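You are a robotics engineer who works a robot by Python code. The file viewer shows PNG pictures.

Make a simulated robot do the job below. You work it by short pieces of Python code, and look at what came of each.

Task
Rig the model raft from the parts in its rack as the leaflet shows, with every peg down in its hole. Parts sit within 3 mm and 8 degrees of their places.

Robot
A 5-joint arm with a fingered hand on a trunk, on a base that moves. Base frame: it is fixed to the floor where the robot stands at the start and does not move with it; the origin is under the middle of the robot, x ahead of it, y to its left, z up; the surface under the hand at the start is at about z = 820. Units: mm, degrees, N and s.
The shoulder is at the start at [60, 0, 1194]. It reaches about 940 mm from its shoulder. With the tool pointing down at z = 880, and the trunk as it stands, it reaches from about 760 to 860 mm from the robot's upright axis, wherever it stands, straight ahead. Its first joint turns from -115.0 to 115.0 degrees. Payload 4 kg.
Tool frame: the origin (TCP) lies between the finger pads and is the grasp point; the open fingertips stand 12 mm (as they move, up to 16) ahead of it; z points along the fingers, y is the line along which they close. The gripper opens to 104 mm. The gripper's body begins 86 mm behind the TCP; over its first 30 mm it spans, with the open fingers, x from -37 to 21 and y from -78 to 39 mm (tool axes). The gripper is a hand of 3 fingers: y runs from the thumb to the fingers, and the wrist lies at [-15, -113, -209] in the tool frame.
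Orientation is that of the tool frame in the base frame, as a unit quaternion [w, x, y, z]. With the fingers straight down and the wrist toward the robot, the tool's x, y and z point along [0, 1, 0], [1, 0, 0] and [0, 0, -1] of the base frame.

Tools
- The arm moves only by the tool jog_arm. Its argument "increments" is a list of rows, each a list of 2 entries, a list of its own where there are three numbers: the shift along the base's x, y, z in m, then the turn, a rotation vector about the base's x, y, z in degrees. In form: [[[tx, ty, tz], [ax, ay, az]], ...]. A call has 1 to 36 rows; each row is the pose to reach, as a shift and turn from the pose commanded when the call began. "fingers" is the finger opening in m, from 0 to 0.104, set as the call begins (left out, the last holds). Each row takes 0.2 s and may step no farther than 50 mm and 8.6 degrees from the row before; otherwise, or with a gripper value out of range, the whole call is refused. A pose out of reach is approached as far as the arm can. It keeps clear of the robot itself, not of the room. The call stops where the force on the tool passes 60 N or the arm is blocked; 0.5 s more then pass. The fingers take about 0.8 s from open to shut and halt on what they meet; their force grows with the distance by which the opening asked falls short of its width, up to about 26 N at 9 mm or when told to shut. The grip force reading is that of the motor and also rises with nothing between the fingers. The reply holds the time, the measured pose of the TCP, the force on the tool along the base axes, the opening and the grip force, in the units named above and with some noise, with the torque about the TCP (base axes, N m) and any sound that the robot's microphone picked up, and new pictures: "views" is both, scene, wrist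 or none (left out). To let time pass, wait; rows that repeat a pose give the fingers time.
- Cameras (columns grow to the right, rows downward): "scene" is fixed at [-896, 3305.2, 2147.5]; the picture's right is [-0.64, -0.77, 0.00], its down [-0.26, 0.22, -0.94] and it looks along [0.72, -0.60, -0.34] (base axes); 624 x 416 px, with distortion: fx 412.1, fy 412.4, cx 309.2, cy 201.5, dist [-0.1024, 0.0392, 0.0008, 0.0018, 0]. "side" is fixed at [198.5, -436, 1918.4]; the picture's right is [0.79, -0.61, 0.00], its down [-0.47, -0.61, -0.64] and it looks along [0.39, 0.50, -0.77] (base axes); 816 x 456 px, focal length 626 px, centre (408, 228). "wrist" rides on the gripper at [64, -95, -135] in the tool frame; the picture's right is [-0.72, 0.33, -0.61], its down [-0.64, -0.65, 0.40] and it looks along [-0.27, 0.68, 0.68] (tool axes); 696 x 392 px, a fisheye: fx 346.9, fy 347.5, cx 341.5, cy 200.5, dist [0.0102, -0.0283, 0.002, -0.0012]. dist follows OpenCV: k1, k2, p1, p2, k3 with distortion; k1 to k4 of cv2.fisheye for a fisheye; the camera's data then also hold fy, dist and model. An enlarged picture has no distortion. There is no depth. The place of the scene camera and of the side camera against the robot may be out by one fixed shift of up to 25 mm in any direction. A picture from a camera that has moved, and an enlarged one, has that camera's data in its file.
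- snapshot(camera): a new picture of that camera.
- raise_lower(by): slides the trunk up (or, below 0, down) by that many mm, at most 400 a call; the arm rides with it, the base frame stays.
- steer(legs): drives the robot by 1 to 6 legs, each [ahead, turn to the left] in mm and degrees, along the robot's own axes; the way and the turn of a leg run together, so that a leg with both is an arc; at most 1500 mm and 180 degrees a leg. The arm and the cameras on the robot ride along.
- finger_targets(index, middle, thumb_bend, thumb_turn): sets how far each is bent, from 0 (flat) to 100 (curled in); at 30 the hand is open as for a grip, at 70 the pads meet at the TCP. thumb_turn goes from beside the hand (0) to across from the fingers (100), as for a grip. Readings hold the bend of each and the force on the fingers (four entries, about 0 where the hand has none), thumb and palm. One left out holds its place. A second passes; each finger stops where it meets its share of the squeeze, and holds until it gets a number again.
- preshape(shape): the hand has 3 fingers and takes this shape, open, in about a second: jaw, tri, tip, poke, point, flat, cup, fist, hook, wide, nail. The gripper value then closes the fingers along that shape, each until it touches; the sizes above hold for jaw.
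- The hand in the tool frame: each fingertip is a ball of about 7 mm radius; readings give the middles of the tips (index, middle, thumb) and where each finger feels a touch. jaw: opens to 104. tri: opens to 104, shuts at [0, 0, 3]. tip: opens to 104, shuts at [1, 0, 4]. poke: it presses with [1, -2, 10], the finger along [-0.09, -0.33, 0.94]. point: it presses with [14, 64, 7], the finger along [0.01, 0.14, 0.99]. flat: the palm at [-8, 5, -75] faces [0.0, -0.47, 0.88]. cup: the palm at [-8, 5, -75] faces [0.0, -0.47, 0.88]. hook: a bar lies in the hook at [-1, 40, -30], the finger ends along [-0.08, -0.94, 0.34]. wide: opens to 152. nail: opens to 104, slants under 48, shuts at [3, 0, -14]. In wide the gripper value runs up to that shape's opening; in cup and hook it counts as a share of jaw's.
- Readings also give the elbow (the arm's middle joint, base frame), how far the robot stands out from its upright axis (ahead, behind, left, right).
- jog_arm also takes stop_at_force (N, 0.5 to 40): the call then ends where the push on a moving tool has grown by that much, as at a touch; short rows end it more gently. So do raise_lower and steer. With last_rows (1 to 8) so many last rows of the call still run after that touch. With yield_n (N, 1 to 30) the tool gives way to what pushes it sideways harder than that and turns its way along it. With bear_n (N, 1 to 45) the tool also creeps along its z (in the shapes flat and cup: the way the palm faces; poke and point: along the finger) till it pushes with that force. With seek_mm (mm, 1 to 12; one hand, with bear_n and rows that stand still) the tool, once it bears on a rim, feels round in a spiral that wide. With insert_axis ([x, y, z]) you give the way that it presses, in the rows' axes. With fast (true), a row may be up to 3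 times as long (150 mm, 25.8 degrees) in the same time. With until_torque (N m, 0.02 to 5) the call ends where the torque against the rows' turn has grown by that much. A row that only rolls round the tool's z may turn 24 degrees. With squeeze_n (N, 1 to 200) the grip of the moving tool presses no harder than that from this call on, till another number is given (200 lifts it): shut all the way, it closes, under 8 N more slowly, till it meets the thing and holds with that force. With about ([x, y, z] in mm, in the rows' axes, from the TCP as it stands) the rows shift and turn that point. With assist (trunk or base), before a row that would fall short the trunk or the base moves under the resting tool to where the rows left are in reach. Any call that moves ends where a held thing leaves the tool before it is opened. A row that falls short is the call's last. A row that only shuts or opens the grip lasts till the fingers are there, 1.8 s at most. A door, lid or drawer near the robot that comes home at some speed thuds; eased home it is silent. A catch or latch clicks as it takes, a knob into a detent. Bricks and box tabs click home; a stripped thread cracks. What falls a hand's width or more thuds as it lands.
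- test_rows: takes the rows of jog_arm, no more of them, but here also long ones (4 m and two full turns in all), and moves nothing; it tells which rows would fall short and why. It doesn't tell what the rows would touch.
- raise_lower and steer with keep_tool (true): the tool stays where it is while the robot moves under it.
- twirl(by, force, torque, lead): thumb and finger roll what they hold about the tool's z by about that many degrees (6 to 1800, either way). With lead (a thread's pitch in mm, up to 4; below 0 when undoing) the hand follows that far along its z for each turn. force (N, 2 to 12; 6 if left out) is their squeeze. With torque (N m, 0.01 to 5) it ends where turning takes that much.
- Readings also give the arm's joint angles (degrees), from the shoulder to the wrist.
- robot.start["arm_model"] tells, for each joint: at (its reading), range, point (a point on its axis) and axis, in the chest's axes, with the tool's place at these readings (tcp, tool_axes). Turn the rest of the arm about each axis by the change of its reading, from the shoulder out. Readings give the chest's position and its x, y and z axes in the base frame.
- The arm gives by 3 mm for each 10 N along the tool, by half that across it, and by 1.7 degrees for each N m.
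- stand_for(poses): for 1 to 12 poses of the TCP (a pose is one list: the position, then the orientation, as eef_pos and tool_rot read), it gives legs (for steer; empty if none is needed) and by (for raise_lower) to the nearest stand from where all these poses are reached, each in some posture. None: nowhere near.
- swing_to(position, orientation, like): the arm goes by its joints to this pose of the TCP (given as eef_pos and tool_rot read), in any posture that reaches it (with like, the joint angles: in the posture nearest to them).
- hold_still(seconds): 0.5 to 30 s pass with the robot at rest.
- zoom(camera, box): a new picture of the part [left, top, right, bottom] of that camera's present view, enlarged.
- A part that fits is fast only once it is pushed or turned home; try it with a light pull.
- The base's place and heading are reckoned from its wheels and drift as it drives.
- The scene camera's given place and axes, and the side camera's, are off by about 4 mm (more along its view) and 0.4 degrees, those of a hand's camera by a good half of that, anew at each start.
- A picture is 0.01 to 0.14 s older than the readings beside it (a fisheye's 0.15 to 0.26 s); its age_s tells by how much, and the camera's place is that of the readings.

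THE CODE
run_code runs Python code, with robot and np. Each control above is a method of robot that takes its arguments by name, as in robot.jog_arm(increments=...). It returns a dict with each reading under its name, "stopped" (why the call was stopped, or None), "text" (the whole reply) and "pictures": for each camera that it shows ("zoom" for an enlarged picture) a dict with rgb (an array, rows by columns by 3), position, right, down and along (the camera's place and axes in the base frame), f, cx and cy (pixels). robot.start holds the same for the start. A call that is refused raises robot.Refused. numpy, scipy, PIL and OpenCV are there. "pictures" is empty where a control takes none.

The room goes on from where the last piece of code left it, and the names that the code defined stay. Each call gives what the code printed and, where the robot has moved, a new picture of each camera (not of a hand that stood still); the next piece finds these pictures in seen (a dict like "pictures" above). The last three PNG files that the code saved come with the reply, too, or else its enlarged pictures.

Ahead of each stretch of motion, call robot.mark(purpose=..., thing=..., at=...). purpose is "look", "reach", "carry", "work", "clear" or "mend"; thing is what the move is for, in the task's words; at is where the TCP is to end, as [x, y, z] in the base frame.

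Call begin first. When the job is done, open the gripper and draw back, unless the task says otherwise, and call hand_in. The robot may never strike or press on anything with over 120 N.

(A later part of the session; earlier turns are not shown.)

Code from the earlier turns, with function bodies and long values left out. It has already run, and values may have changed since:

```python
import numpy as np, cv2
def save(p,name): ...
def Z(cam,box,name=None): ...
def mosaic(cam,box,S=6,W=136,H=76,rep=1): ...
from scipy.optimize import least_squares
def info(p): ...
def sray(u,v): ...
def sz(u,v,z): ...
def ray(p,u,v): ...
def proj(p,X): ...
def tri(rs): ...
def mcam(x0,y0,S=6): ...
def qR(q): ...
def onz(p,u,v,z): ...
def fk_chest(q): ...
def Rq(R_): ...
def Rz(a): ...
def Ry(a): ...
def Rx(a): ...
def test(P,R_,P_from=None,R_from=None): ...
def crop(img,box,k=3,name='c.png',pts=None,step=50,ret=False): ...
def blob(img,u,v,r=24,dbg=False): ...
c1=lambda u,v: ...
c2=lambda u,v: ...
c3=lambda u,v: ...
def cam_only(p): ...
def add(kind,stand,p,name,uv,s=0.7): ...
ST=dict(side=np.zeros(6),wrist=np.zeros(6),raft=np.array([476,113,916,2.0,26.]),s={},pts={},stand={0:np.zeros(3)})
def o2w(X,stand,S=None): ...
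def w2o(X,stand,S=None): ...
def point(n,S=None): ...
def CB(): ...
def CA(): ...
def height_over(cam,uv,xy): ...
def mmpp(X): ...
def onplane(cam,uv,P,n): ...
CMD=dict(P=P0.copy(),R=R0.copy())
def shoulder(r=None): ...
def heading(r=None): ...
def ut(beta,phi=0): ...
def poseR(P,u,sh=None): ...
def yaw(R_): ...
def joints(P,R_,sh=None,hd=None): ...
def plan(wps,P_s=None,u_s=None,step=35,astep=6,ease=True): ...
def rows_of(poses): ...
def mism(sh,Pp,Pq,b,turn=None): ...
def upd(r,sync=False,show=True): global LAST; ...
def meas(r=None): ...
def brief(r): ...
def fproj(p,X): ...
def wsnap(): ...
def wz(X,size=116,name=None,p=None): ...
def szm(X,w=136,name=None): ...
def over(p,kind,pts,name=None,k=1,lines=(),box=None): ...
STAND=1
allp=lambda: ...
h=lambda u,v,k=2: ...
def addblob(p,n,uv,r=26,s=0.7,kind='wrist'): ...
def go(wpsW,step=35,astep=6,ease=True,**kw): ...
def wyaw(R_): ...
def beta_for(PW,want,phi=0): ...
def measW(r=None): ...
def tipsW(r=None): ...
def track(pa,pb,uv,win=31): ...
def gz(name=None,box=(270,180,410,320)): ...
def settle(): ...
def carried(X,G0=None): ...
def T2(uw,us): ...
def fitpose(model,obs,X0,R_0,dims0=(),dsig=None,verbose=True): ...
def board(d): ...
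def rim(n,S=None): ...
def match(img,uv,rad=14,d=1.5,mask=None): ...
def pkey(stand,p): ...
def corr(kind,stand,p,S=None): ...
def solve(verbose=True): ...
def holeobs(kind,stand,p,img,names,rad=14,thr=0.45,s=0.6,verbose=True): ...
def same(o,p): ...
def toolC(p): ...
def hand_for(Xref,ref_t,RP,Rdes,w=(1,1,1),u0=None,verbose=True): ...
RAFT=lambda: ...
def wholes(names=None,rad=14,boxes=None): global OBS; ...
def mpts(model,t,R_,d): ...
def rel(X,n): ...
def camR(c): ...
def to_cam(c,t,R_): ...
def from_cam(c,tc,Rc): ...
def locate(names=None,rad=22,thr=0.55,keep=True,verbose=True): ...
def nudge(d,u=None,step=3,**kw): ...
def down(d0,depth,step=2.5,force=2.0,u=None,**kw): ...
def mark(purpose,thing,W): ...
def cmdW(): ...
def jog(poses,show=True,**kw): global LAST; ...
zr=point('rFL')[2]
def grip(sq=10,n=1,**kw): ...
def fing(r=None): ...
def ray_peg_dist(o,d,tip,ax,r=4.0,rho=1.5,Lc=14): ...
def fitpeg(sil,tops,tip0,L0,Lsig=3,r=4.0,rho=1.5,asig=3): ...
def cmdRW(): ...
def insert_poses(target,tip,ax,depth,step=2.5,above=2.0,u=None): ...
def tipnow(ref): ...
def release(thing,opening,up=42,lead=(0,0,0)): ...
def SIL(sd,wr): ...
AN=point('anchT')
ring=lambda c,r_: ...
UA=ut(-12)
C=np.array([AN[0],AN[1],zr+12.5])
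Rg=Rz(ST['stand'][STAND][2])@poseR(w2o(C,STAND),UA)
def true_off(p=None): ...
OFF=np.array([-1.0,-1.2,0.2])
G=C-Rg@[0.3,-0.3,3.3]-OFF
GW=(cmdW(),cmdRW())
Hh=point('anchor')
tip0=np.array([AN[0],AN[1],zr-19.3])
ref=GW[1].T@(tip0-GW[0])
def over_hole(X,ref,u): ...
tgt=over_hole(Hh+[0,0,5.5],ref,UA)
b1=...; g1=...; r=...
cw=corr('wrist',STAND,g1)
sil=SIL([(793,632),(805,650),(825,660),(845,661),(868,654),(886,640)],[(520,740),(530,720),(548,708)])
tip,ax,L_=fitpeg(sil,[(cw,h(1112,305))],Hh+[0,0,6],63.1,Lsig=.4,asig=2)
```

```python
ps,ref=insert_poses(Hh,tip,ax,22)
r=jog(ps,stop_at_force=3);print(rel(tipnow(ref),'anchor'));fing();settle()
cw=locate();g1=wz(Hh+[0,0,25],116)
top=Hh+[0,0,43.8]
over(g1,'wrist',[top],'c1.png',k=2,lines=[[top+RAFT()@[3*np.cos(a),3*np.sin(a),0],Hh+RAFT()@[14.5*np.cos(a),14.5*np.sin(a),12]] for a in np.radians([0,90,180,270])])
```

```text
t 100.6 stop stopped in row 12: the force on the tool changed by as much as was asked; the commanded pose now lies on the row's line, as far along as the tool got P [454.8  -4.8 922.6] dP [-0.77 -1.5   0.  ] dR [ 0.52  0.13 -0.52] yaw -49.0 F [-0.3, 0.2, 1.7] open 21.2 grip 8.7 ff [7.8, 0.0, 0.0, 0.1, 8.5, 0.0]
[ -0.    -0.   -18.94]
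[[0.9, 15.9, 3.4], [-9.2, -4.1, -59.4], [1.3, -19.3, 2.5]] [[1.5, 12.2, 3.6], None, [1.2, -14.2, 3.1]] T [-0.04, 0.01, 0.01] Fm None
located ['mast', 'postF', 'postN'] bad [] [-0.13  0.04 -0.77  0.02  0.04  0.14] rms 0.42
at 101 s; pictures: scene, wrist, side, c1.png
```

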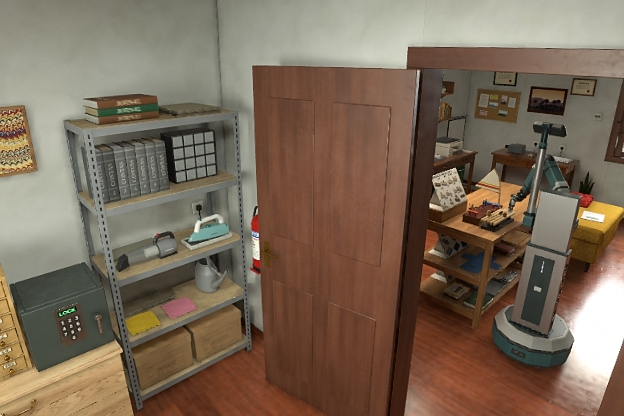

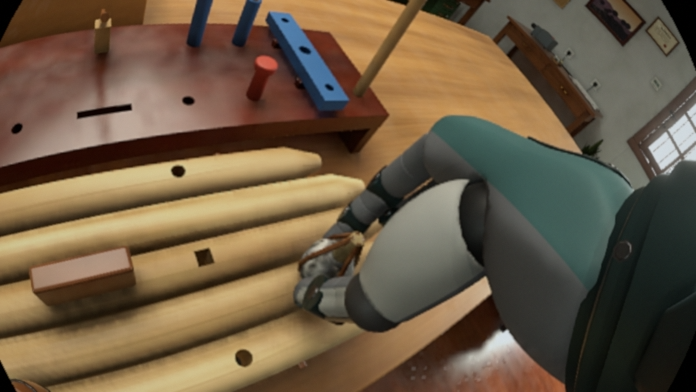

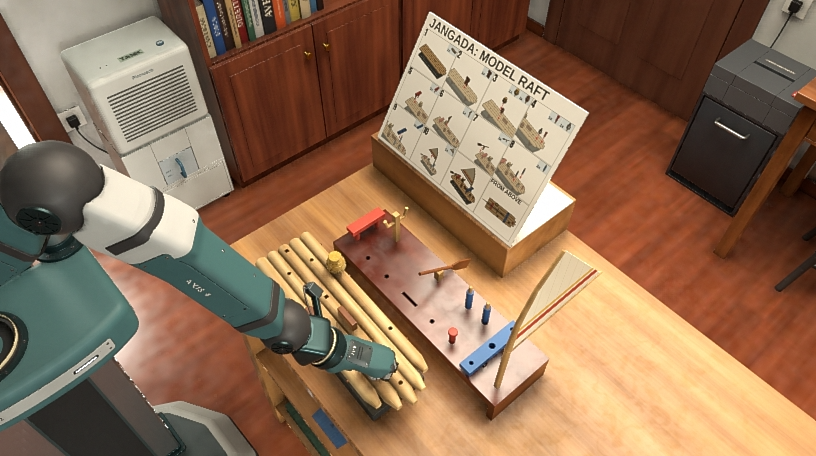

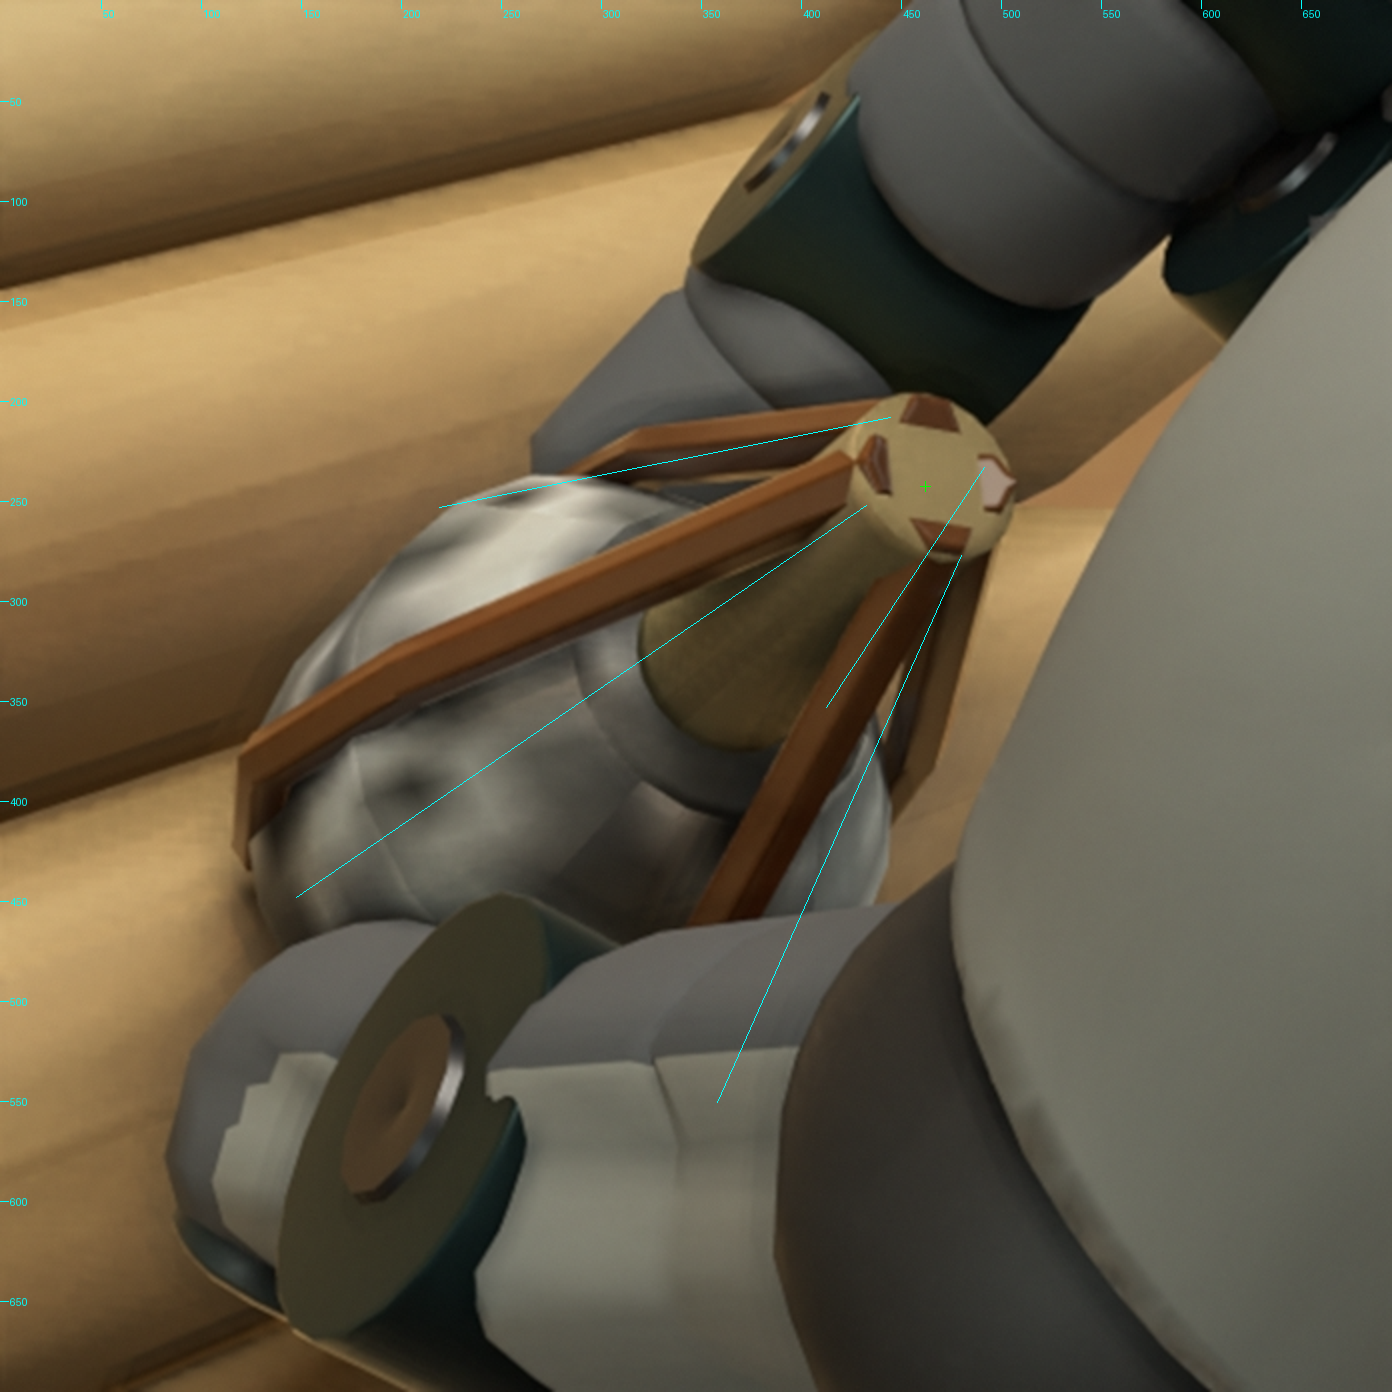

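```python
mark('work','anchor',cmdW())
r=robot.twirl(by=-24,force=4);upd(r);print(r['text'])
settle();cw=locate();g1=wz(Hh+[0,0,25],116)
over(g1,'wrist',[top],'c1.png',k=2,lines=[[top+RAFT()@[3*np.cos(a),3*np.sin(a),0],Hh+RAFT()@[14.5*np.cos(a),14.5*np.sin(a),12]] for a in np.radians([0,90,180,270])])
```

```text
t 106.1 stop None P [454.9  -5.  922.3] dP [-0.67 -1.7  -0.3 ] dR [ 0.52  0.13 -0.52] yaw -49.0 F [0.2, 0.3, -0.5] open 30.5 grip 0.2 ff [0.0, 0.0, 0.0, 0.0, 0.1, 0.1]
time: 106.1
eef_pos: [454.9, -5.0, 922.3]
tool_rot: [-0.041, 0.932, 0.348, 0.092]
contact_force: [0.2, 0.3, -0.5]
ft_torque: [0.03, 0.01, 0.0]
opening: 30.5
grasp_force: 0.2
shape: tip
bend: [59.0, 96.0, 58.0, 100.0]
finger forces: [0.0, 0.0, 0.0, 0.0, 0.1, 0.1]
fingertips: [[1.3, 21.8, 3.9], [-8.2, -3.4, -52.0], [0.9, -22.7, 3.5]]
joint angles: [-50.1, 41.4, 0.0, 111.2, 0.0, -10.4, 19.0]
elbow: [172.9, 151.7, 1424.4]
trunk travel left (down, up): [-707.0, 283.0]
robot x, y, heading: [-37.5, 350.1, -84.1]
stands out: [464.0, 286.0, 487.0, 326.0]
chest position: [-39.4, 353.1, 1195.6]
chest axes: [[0.1064, -0.9943, 0.0], [0.9943, 0.1064, -0.0002], [0.0002, 0.0, 1.0]]
fingers rolled: -22.0
strokes: 2
located ['mast', 'postF', 'postN'] bad [] [-0.17  0.13 -0.84  0.03  0.05  0.14] rms 0.45
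at 107 s; pictures: scene, wrist, side, c1.png
```

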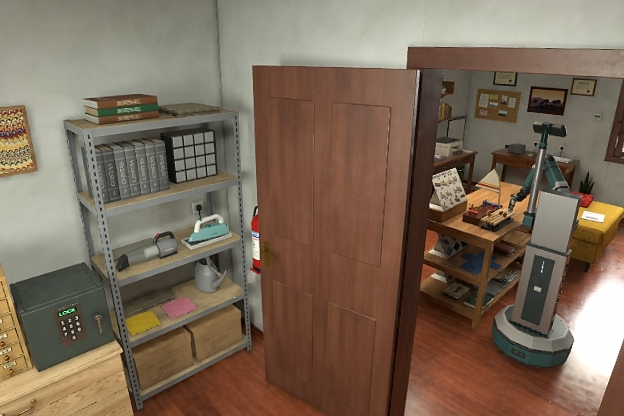

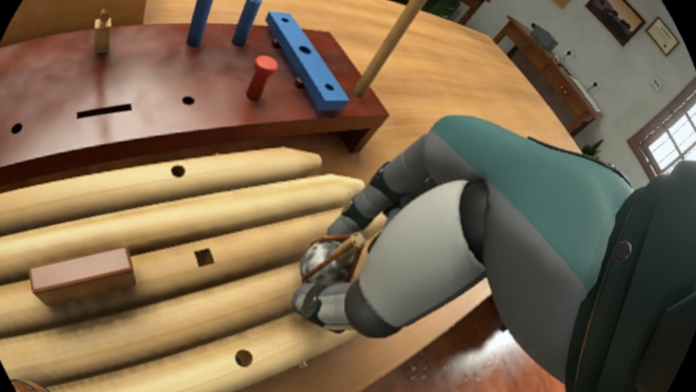

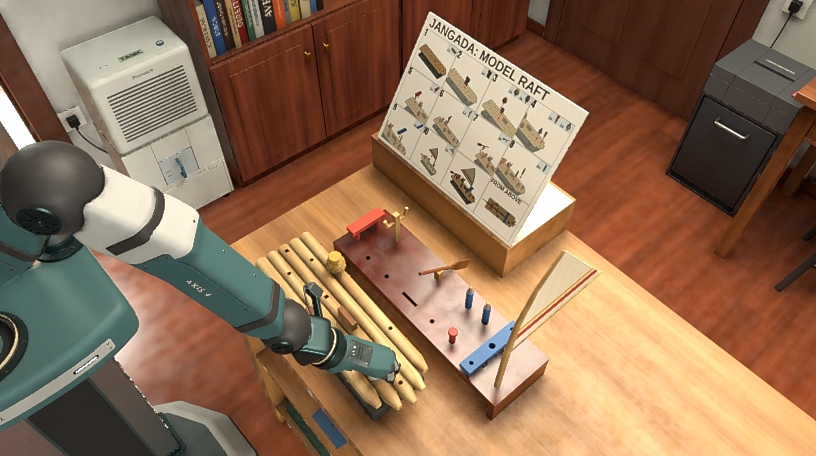

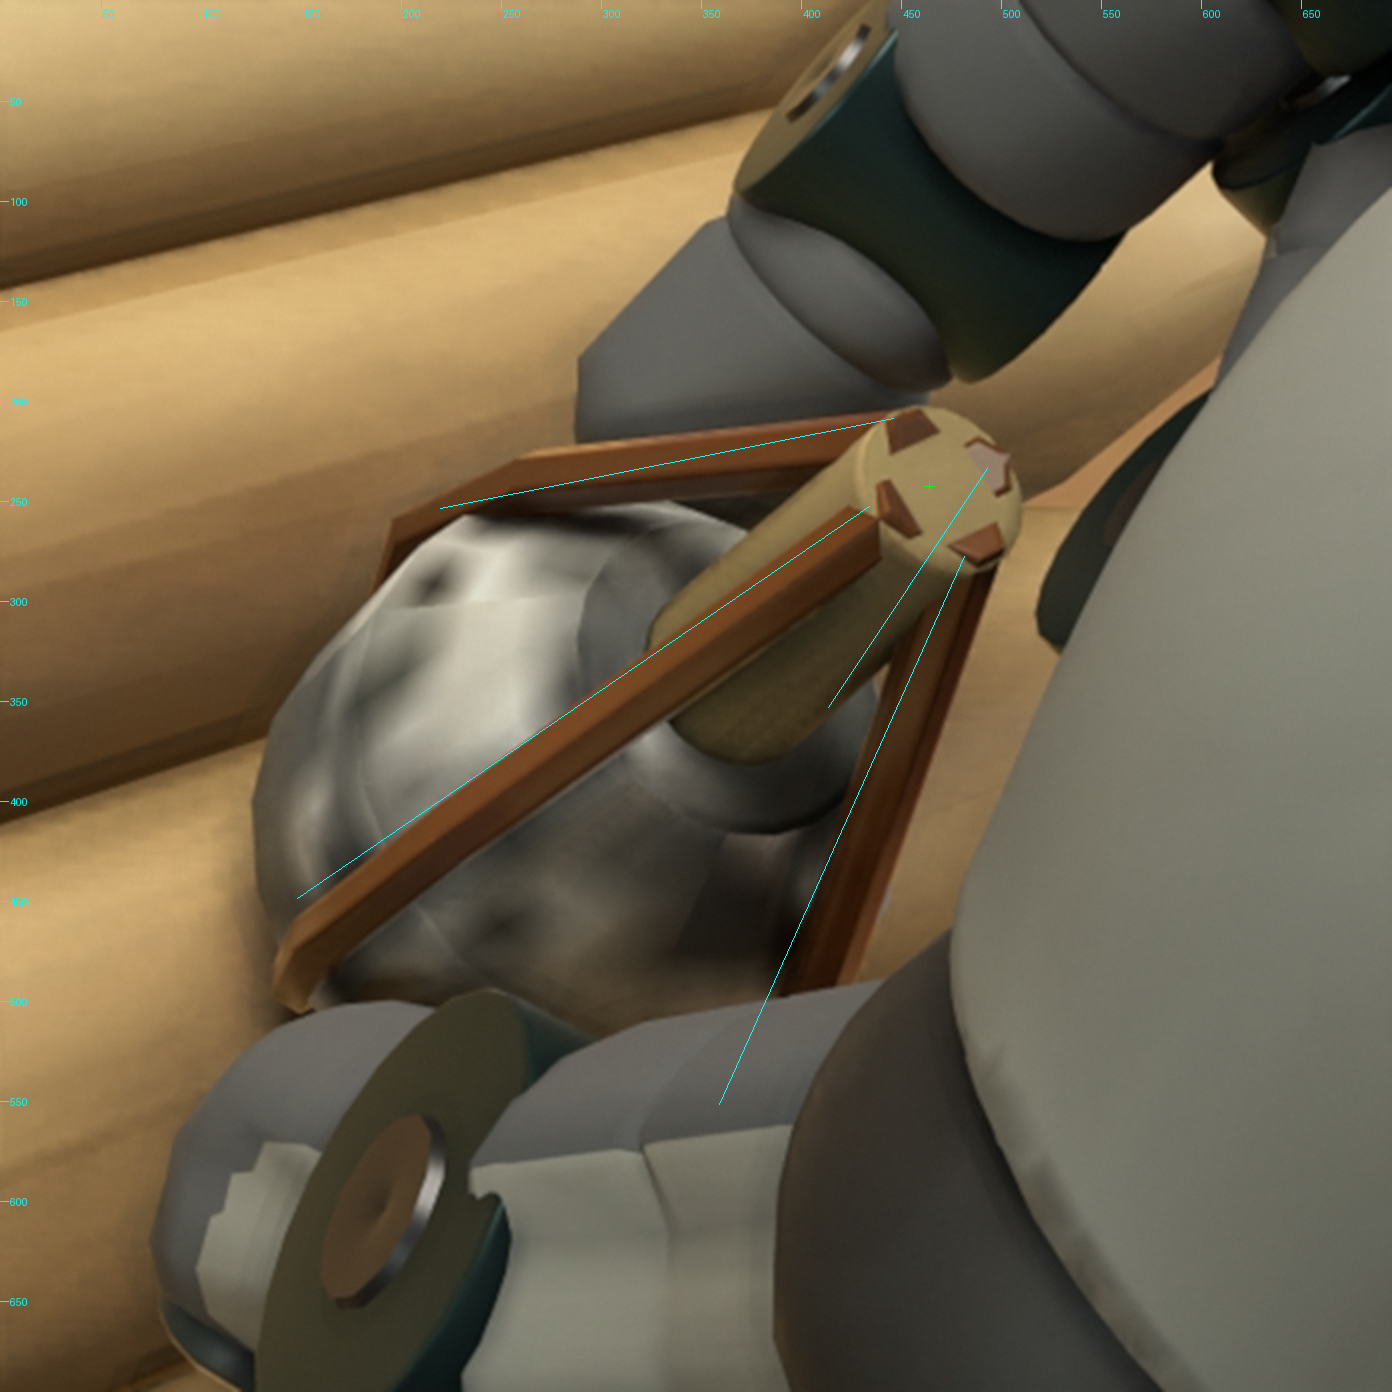

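```python
BL=point('bollT');print(BL-[0,0,zr])
UB=ut(8);C=np.array([BL[0],BL[1],zr+13.3]);Rg=Rz(ST['stand'][STAND][2])@poseR(w2o(C,STAND),UB)
OFF=np.array([-0.5,-0.8,0.9]);G=C-Rg@[0.3,-0.5,3.4]-OFF
mark('clear','anchor',cmdW()+[0,0,45])
r=go([(cmdW()+[0,0,36],CMD['R'][2])],fingers=0.036,step=14,ease=False)
mark('reach','bollard',G)
r=go([(cmdW()+[14,0,14],ut(-8)),([560,-24,972],ut(3)),(G+[-2,0,48],UB),(G+[0,0,34],UB)],fingers=0.032,step=30)
r=go([(G,UB)],step=10,ease=False,stop_at_force=3);fing()
b1=szm(BL+[0,0,-15],80);over(b1,'side',list(tipsW()),'c2.png');g0=gz('c1.png')
```

```text
[611.88 -31.63  35.06]
t 107.6 stop None P [455.5  -3.5 959.7] dP [-0.07 -0.2   1.1 ] dR [ 0.46 -0.01 -0.52] yaw -49.0 F [-0.5, 0.9, -0.7] open 36.1 grip 0.1 ff [0.0, 0.1, 0.0, 0.0, 0.1, 0.0]
t 110.0 stop None P [613.1 -21.8 935. ] dP [-1.29 -0.86  1.42] dR [ 0.34  0.3  -0.12] yaw -16.1 F [-1.0, 0.3, -0.1] open 34.0 grip 0.2 ff [0.1, 0.0, 0.0, 0.0, 0.0, 0.1]
t 111.8 stop None P [613.4 -22.7 899.4] dP [-0.99 -1.76 -0.18] dR [ 0.34  0.29 -0.28] yaw -16.2 F [0.7, 0.0, 0.0] open 34.0 grip 0.2 ff [0.0, 0.1, 0.0, 0.1, 0.0, 0.0]
[[0.1, 22.8, 4.1], [-8.8, -3.9, -46.8], [-0.1, -24.0, 2.1]] None T [0.01, 0.0, 0.02] Fm None
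at 112 s; pictures: scene, wrist, side, c2.png, c1.png
```

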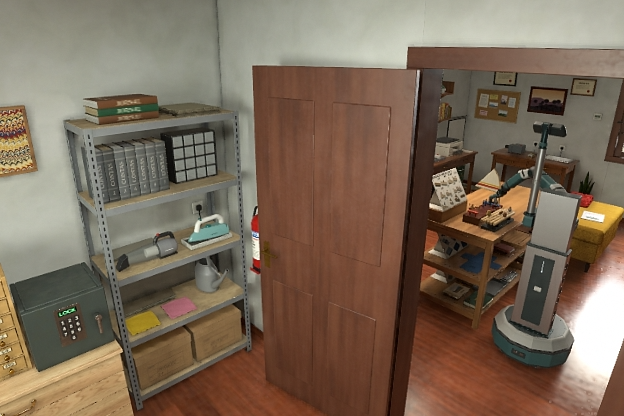

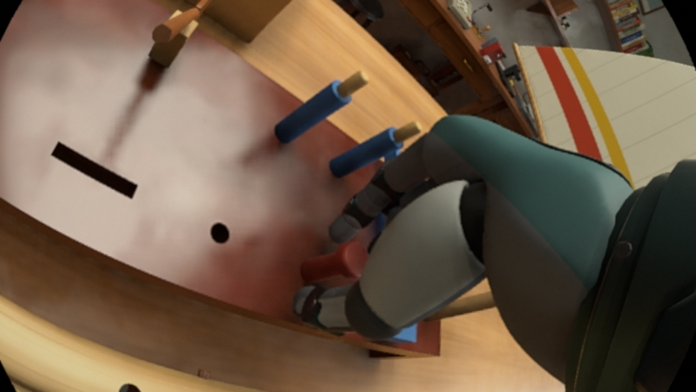

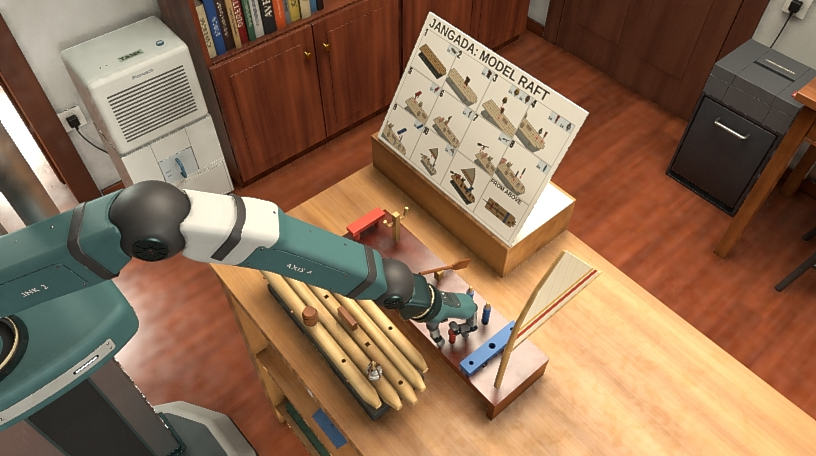

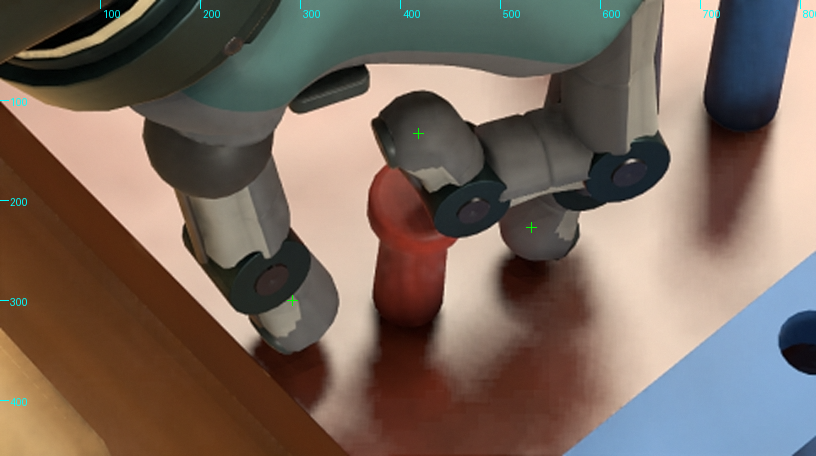

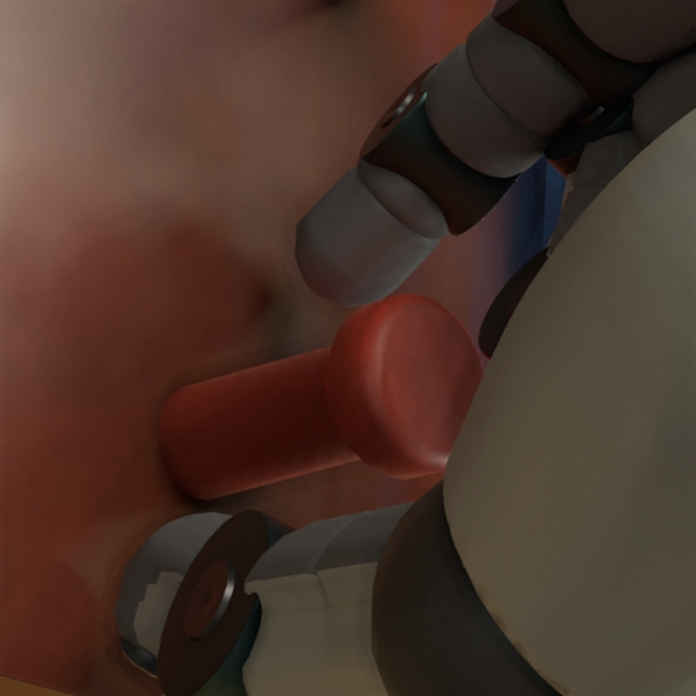

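```python
r=grip(9);fing()
GW=(cmdW(),cmdRW());Hh=point('boll')
tip0=np.array([BL[0],BL[1],zr-19.3]);ref=GW[1].T@(tip0-GW[0])
tgt=over_hole(Hh+[0,0,5.5],ref,UB)
mark('carry','bollard',tgt-[0,0,25])
if np.hypot(*r['contact_force'][:2])<2.2 and r['opening']>3:
  r=go([(cmdW()+[0,0,23],UB)],step=8,ease=False,stop_at_force=4)
  if not r['stopped']:
    r=go([(cmdW()+[-8,-1,26],UB),([540,-41,962],UB),(tgt+[6,0,10],UB),(tgt,UB)],step=28);fing();settle()
    cw=locate()
    g1=wz(Hh+[0,0,25],130);b1=szm(Hh+[0,0,30],70)
    over(g1,'wrist',[],'c1.png',k=2,lines=[rim('boll')]);over(b1,'side',[],'c2.png',k=2,lines=[rim('boll')])
```

```text
t 113.7 stop None P [614.2 -21.6 898.5] dP [-0.19 -0.66 -1.08] dR [ 0.25  0.22 -0.27] yaw -16.2 F [0.2, 0.0, -0.4] open 5.8 grip 9.0 ff [8.6, 0.0, 0.0, 0.0, 7.6, 0.0]
[[1.1, 7.9, 4.1], [-8.9, -3.9, -51.2], [0.3, -15.1, 2.4]] [[0.7, 3.2, 5.2], None, [0.5, -9.0, 2.9]] T [-0.01, 0.01, 0.01] Fm [0.35, -0.17, 0.14]
t 115.0 stop None P [614.6 -21.8 922.3] dP [ 0.21 -0.86 -0.28] dR [ 0.25  0.22 -0.27] yaw -16.2 F [0.1, -0.3, -0.7] open 7.5 grip 8.6 ff [8.2, 0.0, 0.0, 0.1, 8.3, 0.0]
t 117.0 stop None P [482.5 -41.9 950.2] dP [-0.67 -1.19  1.96] dR [ 0.25  0.13 -0.07] yaw -23.1 F [0.2, -0.2, -0.7] open 7.5 grip 9.1 ff [8.3, 0.0, 0.0, 0.0, 8.2, 0.1]
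[[1.1, 7.1, 4.2], [-8.8, -2.9, -57.0], [-0.2, -15.4, 1.3]] [[0.0, 3.0, 3.9], None, [0.2, -10.4, 3.6]] T [0.0, -0.01, -0.02] Fm None
located ['mast', 'postF', 'postN'] bad [] [ 0.34  0.36 -0.92  0.04  0.02  0.03] rms 0.40
at 117 s; pictures: scene, wrist, side, c1.png, c2.png
```

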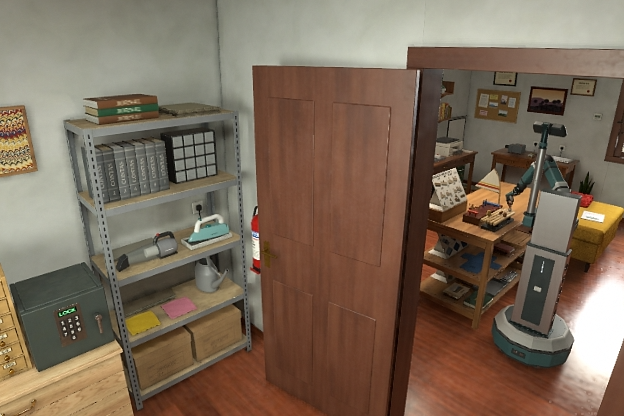

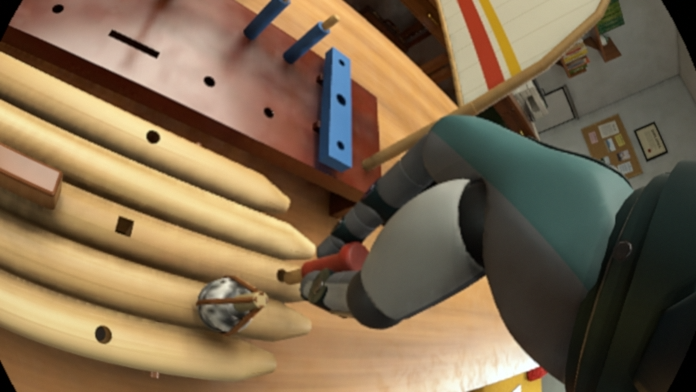

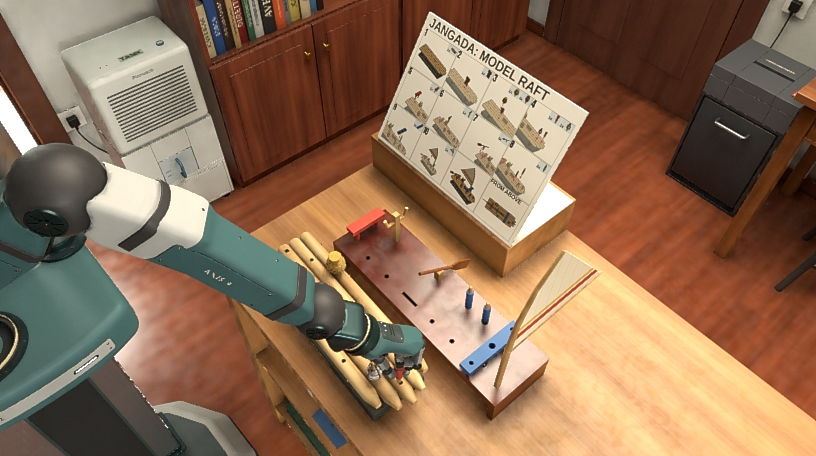

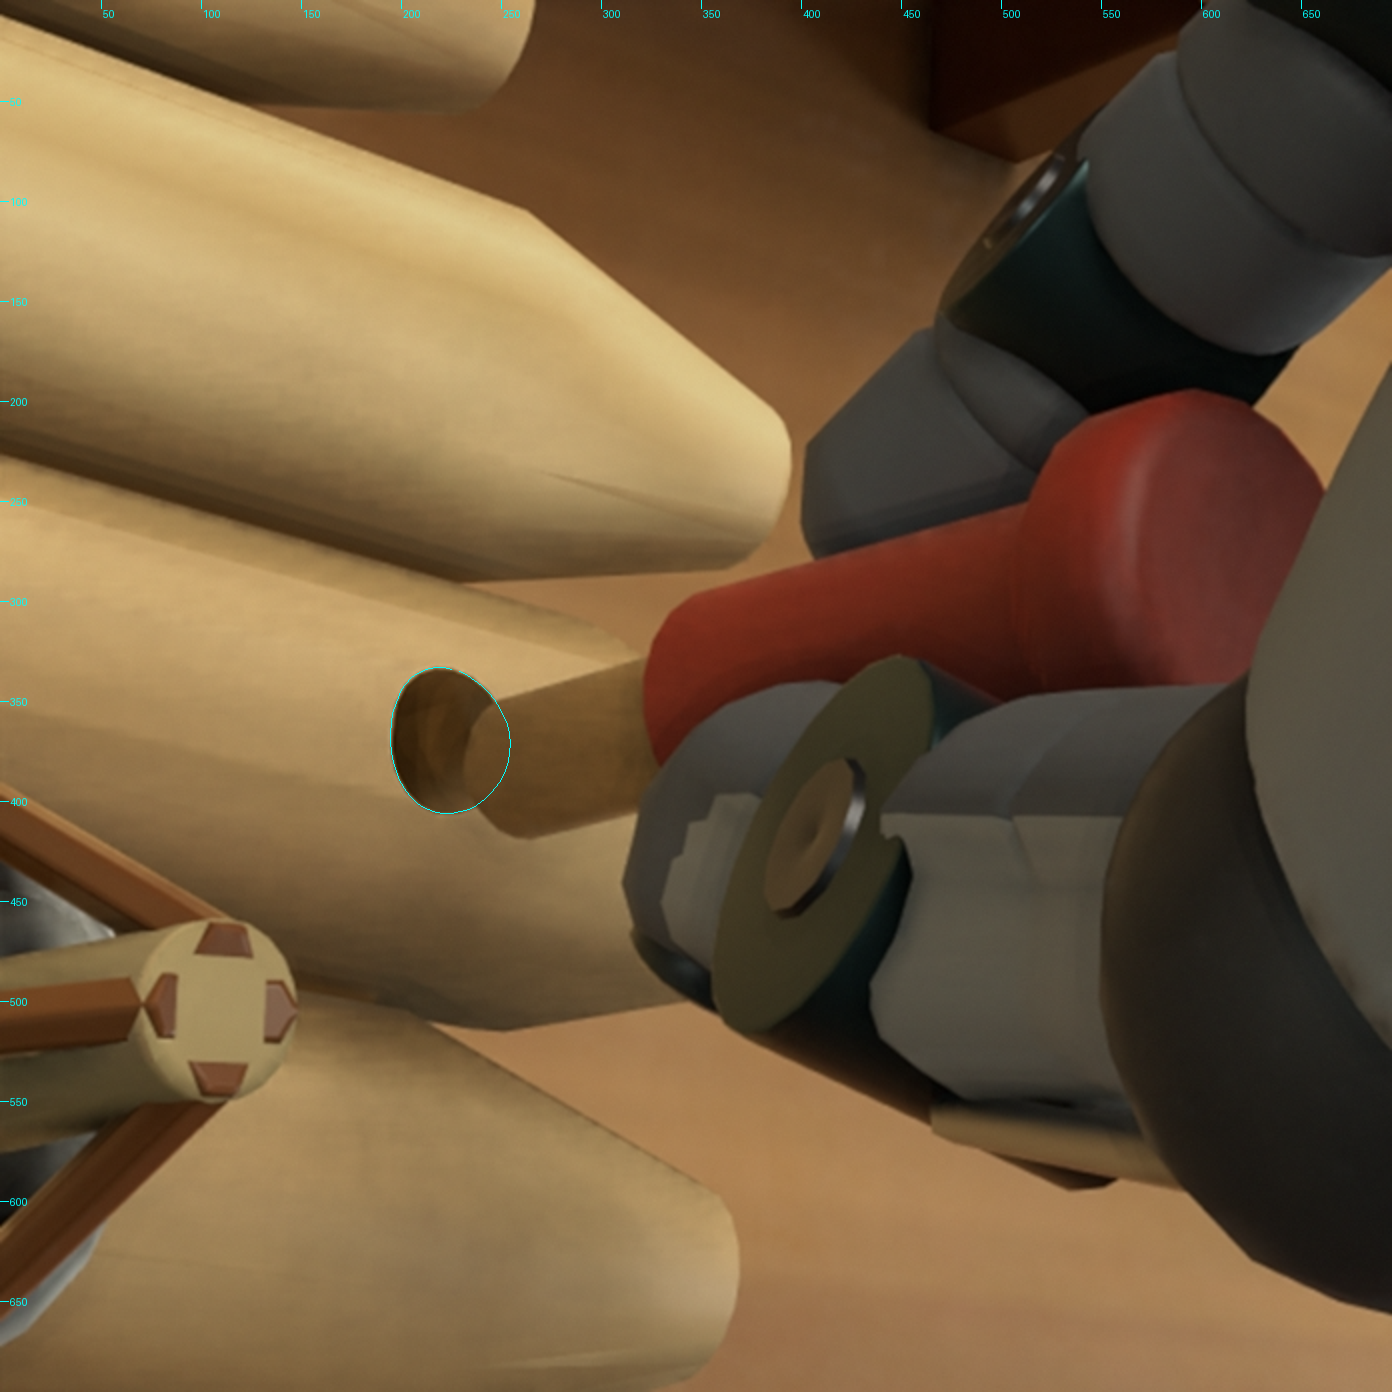

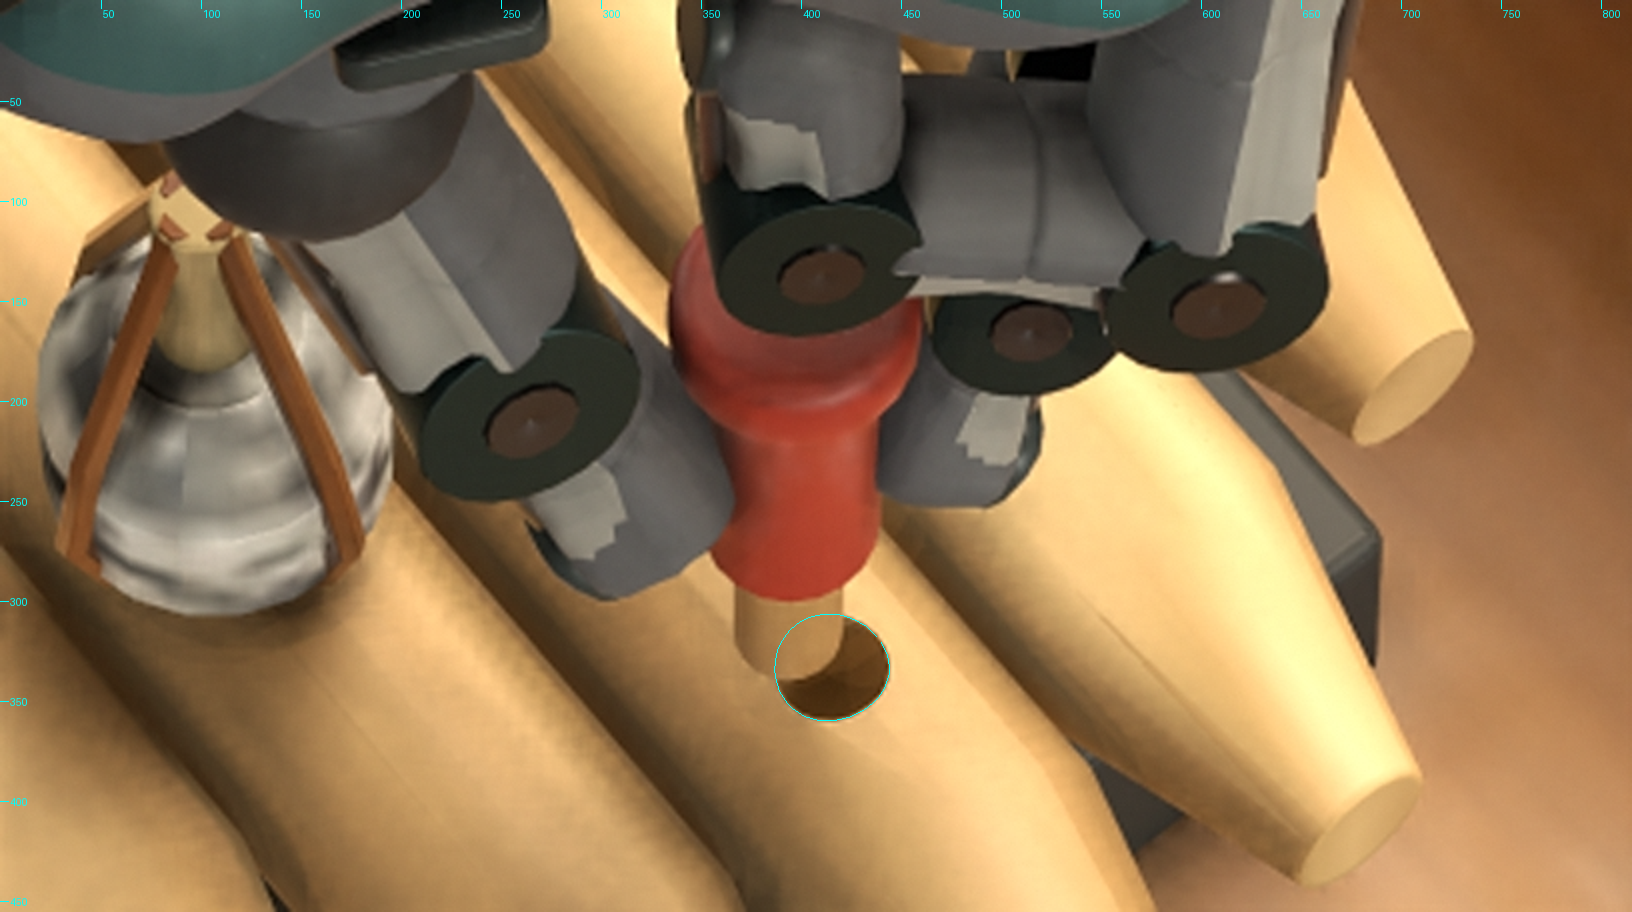

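```python
def fitpeg2(sil,cyl,tops,tip0,L0=50,Lsig=3,r=4.0,rho=1.5,asig=5):
    """cyl: list of (radius, sigma, [(cam,uv)...])"""
    def un(x):
        ax=np.array([x[3],x[4],1]);return x[:3],ax/np.linalg.norm(ax),x[5]
    def res(x):
        tip,ax,L_=un(x);rr=[ray_peg_dist(*ray(c,*uv),tip,ax,r,rho,Lc=26)/.12 for c,uv in sil]
        for k,(r0,sg,pts) in enumerate(cyl):
            for c,uv in pts:
                o,d=ray(c,*uv);n=np.cross(d,ax);n/=np.linalg.norm(n);rr.append((abs((o-tip)@n)-x[6+k])/.15)
            rr.append((x[6+k]-r0)/sg)
        for c,uv in tops:
            o,d=ray(c,*uv);rr+=list(np.cross(tip+ax*L_-o,d)/.3)
        return np.r_[rr,(L_-L0)/Lsig,x[3:5]/np.radians(asig)]
    s=least_squares(res,np.r_[tip0,0,0,L0,[c[0] for c in cyl]],x_scale=[1,1,1,.02,.02,1]+[1]*len(cyl),jac='3-point');tip,ax,L_=un(s.x)
    sd=np.sqrt(np.diag(np.linalg.pinv(s.jac.T@s.jac)))
    print('tip',tip,'lean deg',np.degrees(ax[:2]),'L %.1f'%L_,'radii',s.x[6:],'rms %.2f'%np.sqrt(np.mean(s.fun**2)),'sd',sd[:3],np.degrees(sd[3:5]));return tip,ax,L_
cw=corr('wrist',STAND,g1);cs=corr('side',0,b1)
sil=SIL([(735,600),(735,635),(746,664),(785,681),(820,671),(839,645),(843,600)],[(640,657),(500,700),(474,725),(464,770),(480,812),(525,839),(635,815)])
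tip,ax,L_=fitpeg2(sil,[(6.2,.3,SIL([(879,440),(878,530)],[(700,594),(1020,505)])),(8.85,.3,SIL([(670,312),(921,320)],[(1150,398)]))],[],Hh+[-3,1,6])
print(rel(tip,'boll'))
```

```text
tip [477.02 -49.   915.15] lean deg [ 0.51 -1.06] L 50.0 radii [6.2  8.89] rms 0.52 sd [0.05 0.06 0.11] [0.14 0.18]
[-3.3   0.9   7.51]
at 117 s; pictures: none, as the robot has not moved
```

```python
ps,ref=insert_poses(Hh,tip,ax,22)
r=jog(ps,stop_at_force=3);print(rel(tipnow(ref),'boll'));fing()
b1=szm(Hh+[0,0,20],70);over(b1,'side',[Hh+[0,0,35]],'c2.png',k=1,lines=[ring(Hh,6.2)])
```

```text
t 120.6 stop stopped in row 12: the force on the tool changed by as much as was asked; the commanded pose now lies on the row's line, as far along as the tool got P [486.4 -40.6 922.7] dP [0.2 0.2 0. ] dR [ 0.3   0.19 -0.07] yaw -22.2 F [-0.6, -0.3, 1.4] open 7.8 grip 8.9 ff [8.2, 0.0, 0.0, 0.0, 8.7, 0.0]
[  0.     0.   -18.06]
[[1.1, 7.1, 4.2], [-8.8, -2.9, -57.0], [-0.2, -15.4, 1.3]] [[0.1, 2.6, 3.5], None, [-0.1, -10.2, 3.1]] T [-0.03, -0.02, 0.04] Fm None
at 121 s; pictures: scene, wrist, side, c2.png
```

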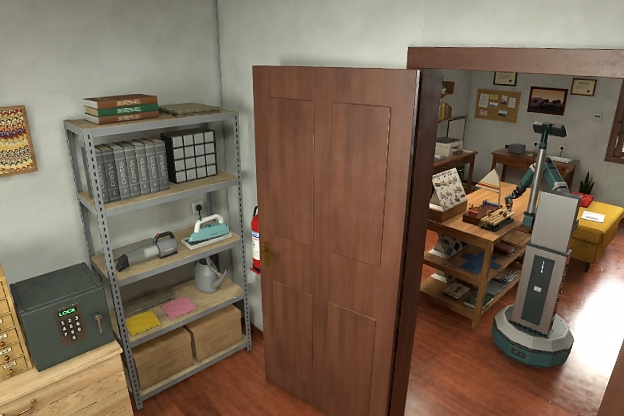

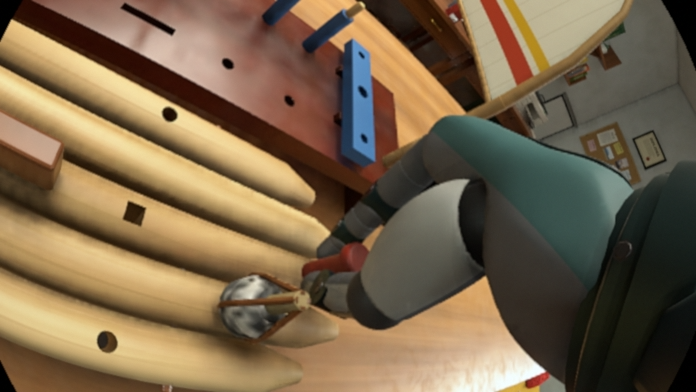

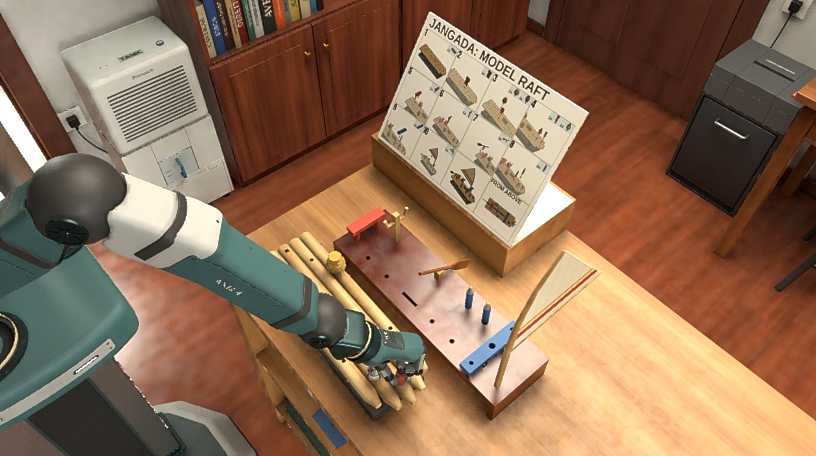

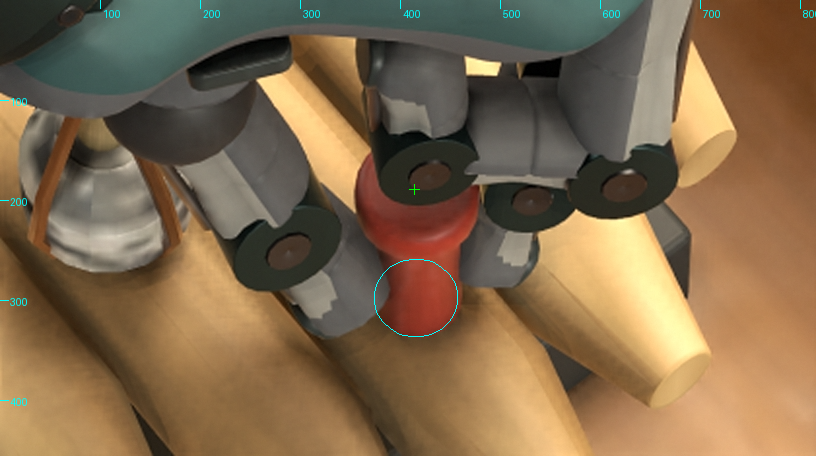

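```python
solve(False);zr=point('rFL')[2]
bc=np.array([point(n) for n in('bNL','bFL','bFR','bNR')]);BC=bc.mean(0);dv=(bc[1]+bc[2]-bc[0]-bc[3])/2;BY=np.degrees(np.arctan2(dv[1],dv[0]));print(BC,BY,np.linalg.norm(dv),np.linalg.norm(bc[0]-bc[3]),zr)
C=BC-[0,0,4.3];b=beta_for(C,BY);UB=ut(b);Rg=Rz(ST['stand'][STAND][2])@poseR(w2o(C,STAND),UB)
OFF=np.array([-0.6,-0.7,0.7]);G=C-Rg@[0.4,-0.8,3.0]-OFF;print(b,G)
mark('clear','bollard',cmdW()+[0,0,45])
r=jog([(CMD['P']+CMD['R']@[0,-2,0]+[0,0,1],CMD['R'].copy()),(CMD['P']+CMD['R']@[0,-3,0]+[0,0,1.5],CMD['R'].copy())],fingers=0.032)
r=go([(cmdW()+[0,0,48],CMD['R'][2])],step=18,ease=False)
mark('reach','bench',G)
r=go([([510,20,990],UB),([580,190,1000],UB),(G+[-6,-10,66],UB),(G+[0,0,26],UB)],fingers=0.104,step=34);settle();fing()
cw=locate();print(true_off())
b1=szm(BC+[0,0,0],110);g1=wz(BC,220)
over(g1,'wrist',list(tipsW())+list(bc),'c1.png',k=2);over(b1,'side',list(tipsW())+list(bc),'c2.png')
```

```text
[635.31 274.34 923.23] 3.2846272963883663 83.18946040733141 23.025254364018416 884.3495783930034
4.204905009632562 [636.72 274.91 921.25]
t 121.5 stop None P [482.3 -40.1 923.1] dP [-1.12 -0.43 -1.05] dR [ 0.14  0.22 -0.06] yaw -22.2 F [-0.3, 0.6, 0.0] open 31.7 grip 0.1 ff [0.0, 0.0, 0.0, 0.0, 0.1, 0.0]
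t 122.5 stop None P [482.2 -38.8 971.5] dP [-1.22  0.87 -0.65] dR [ 0.14  0.22 -0.02] yaw -22.2 F [-0.7, -0.8, 0.4] open 33.7 grip 0.0 ff [0.0, 0.0, 0.0, 0.0, 0.0, 0.1]
t 125.7 stop None P [634.4 285.1 944.7] dP [-0.23 -0.24 -2.55] dR [0.07 0.07 0.03] yaw 4.0 F [-0.8, -0.1, -0.2] open 98.1 grip 0.0 ff [0.0, 0.0, 0.1, 0.0, 0.1, 0.1]
[[-0.7, 57.9, 2.0], [-9.5, -4.5, -47.0], [0.2, -60.1, 2.2]] None T [0.01, 0.01, 0.01] Fm [0.07, 0.09, 0.23]
located [] bad [] [0. 0. 0. 0. 0. 0.] rms 0.00
(array([ 0.4 , -1.46, -3.29]), array([-0.43, -0.23, -2.35]))
at 126 s; pictures: scene, wrist, side, c1.png, c2.png
```

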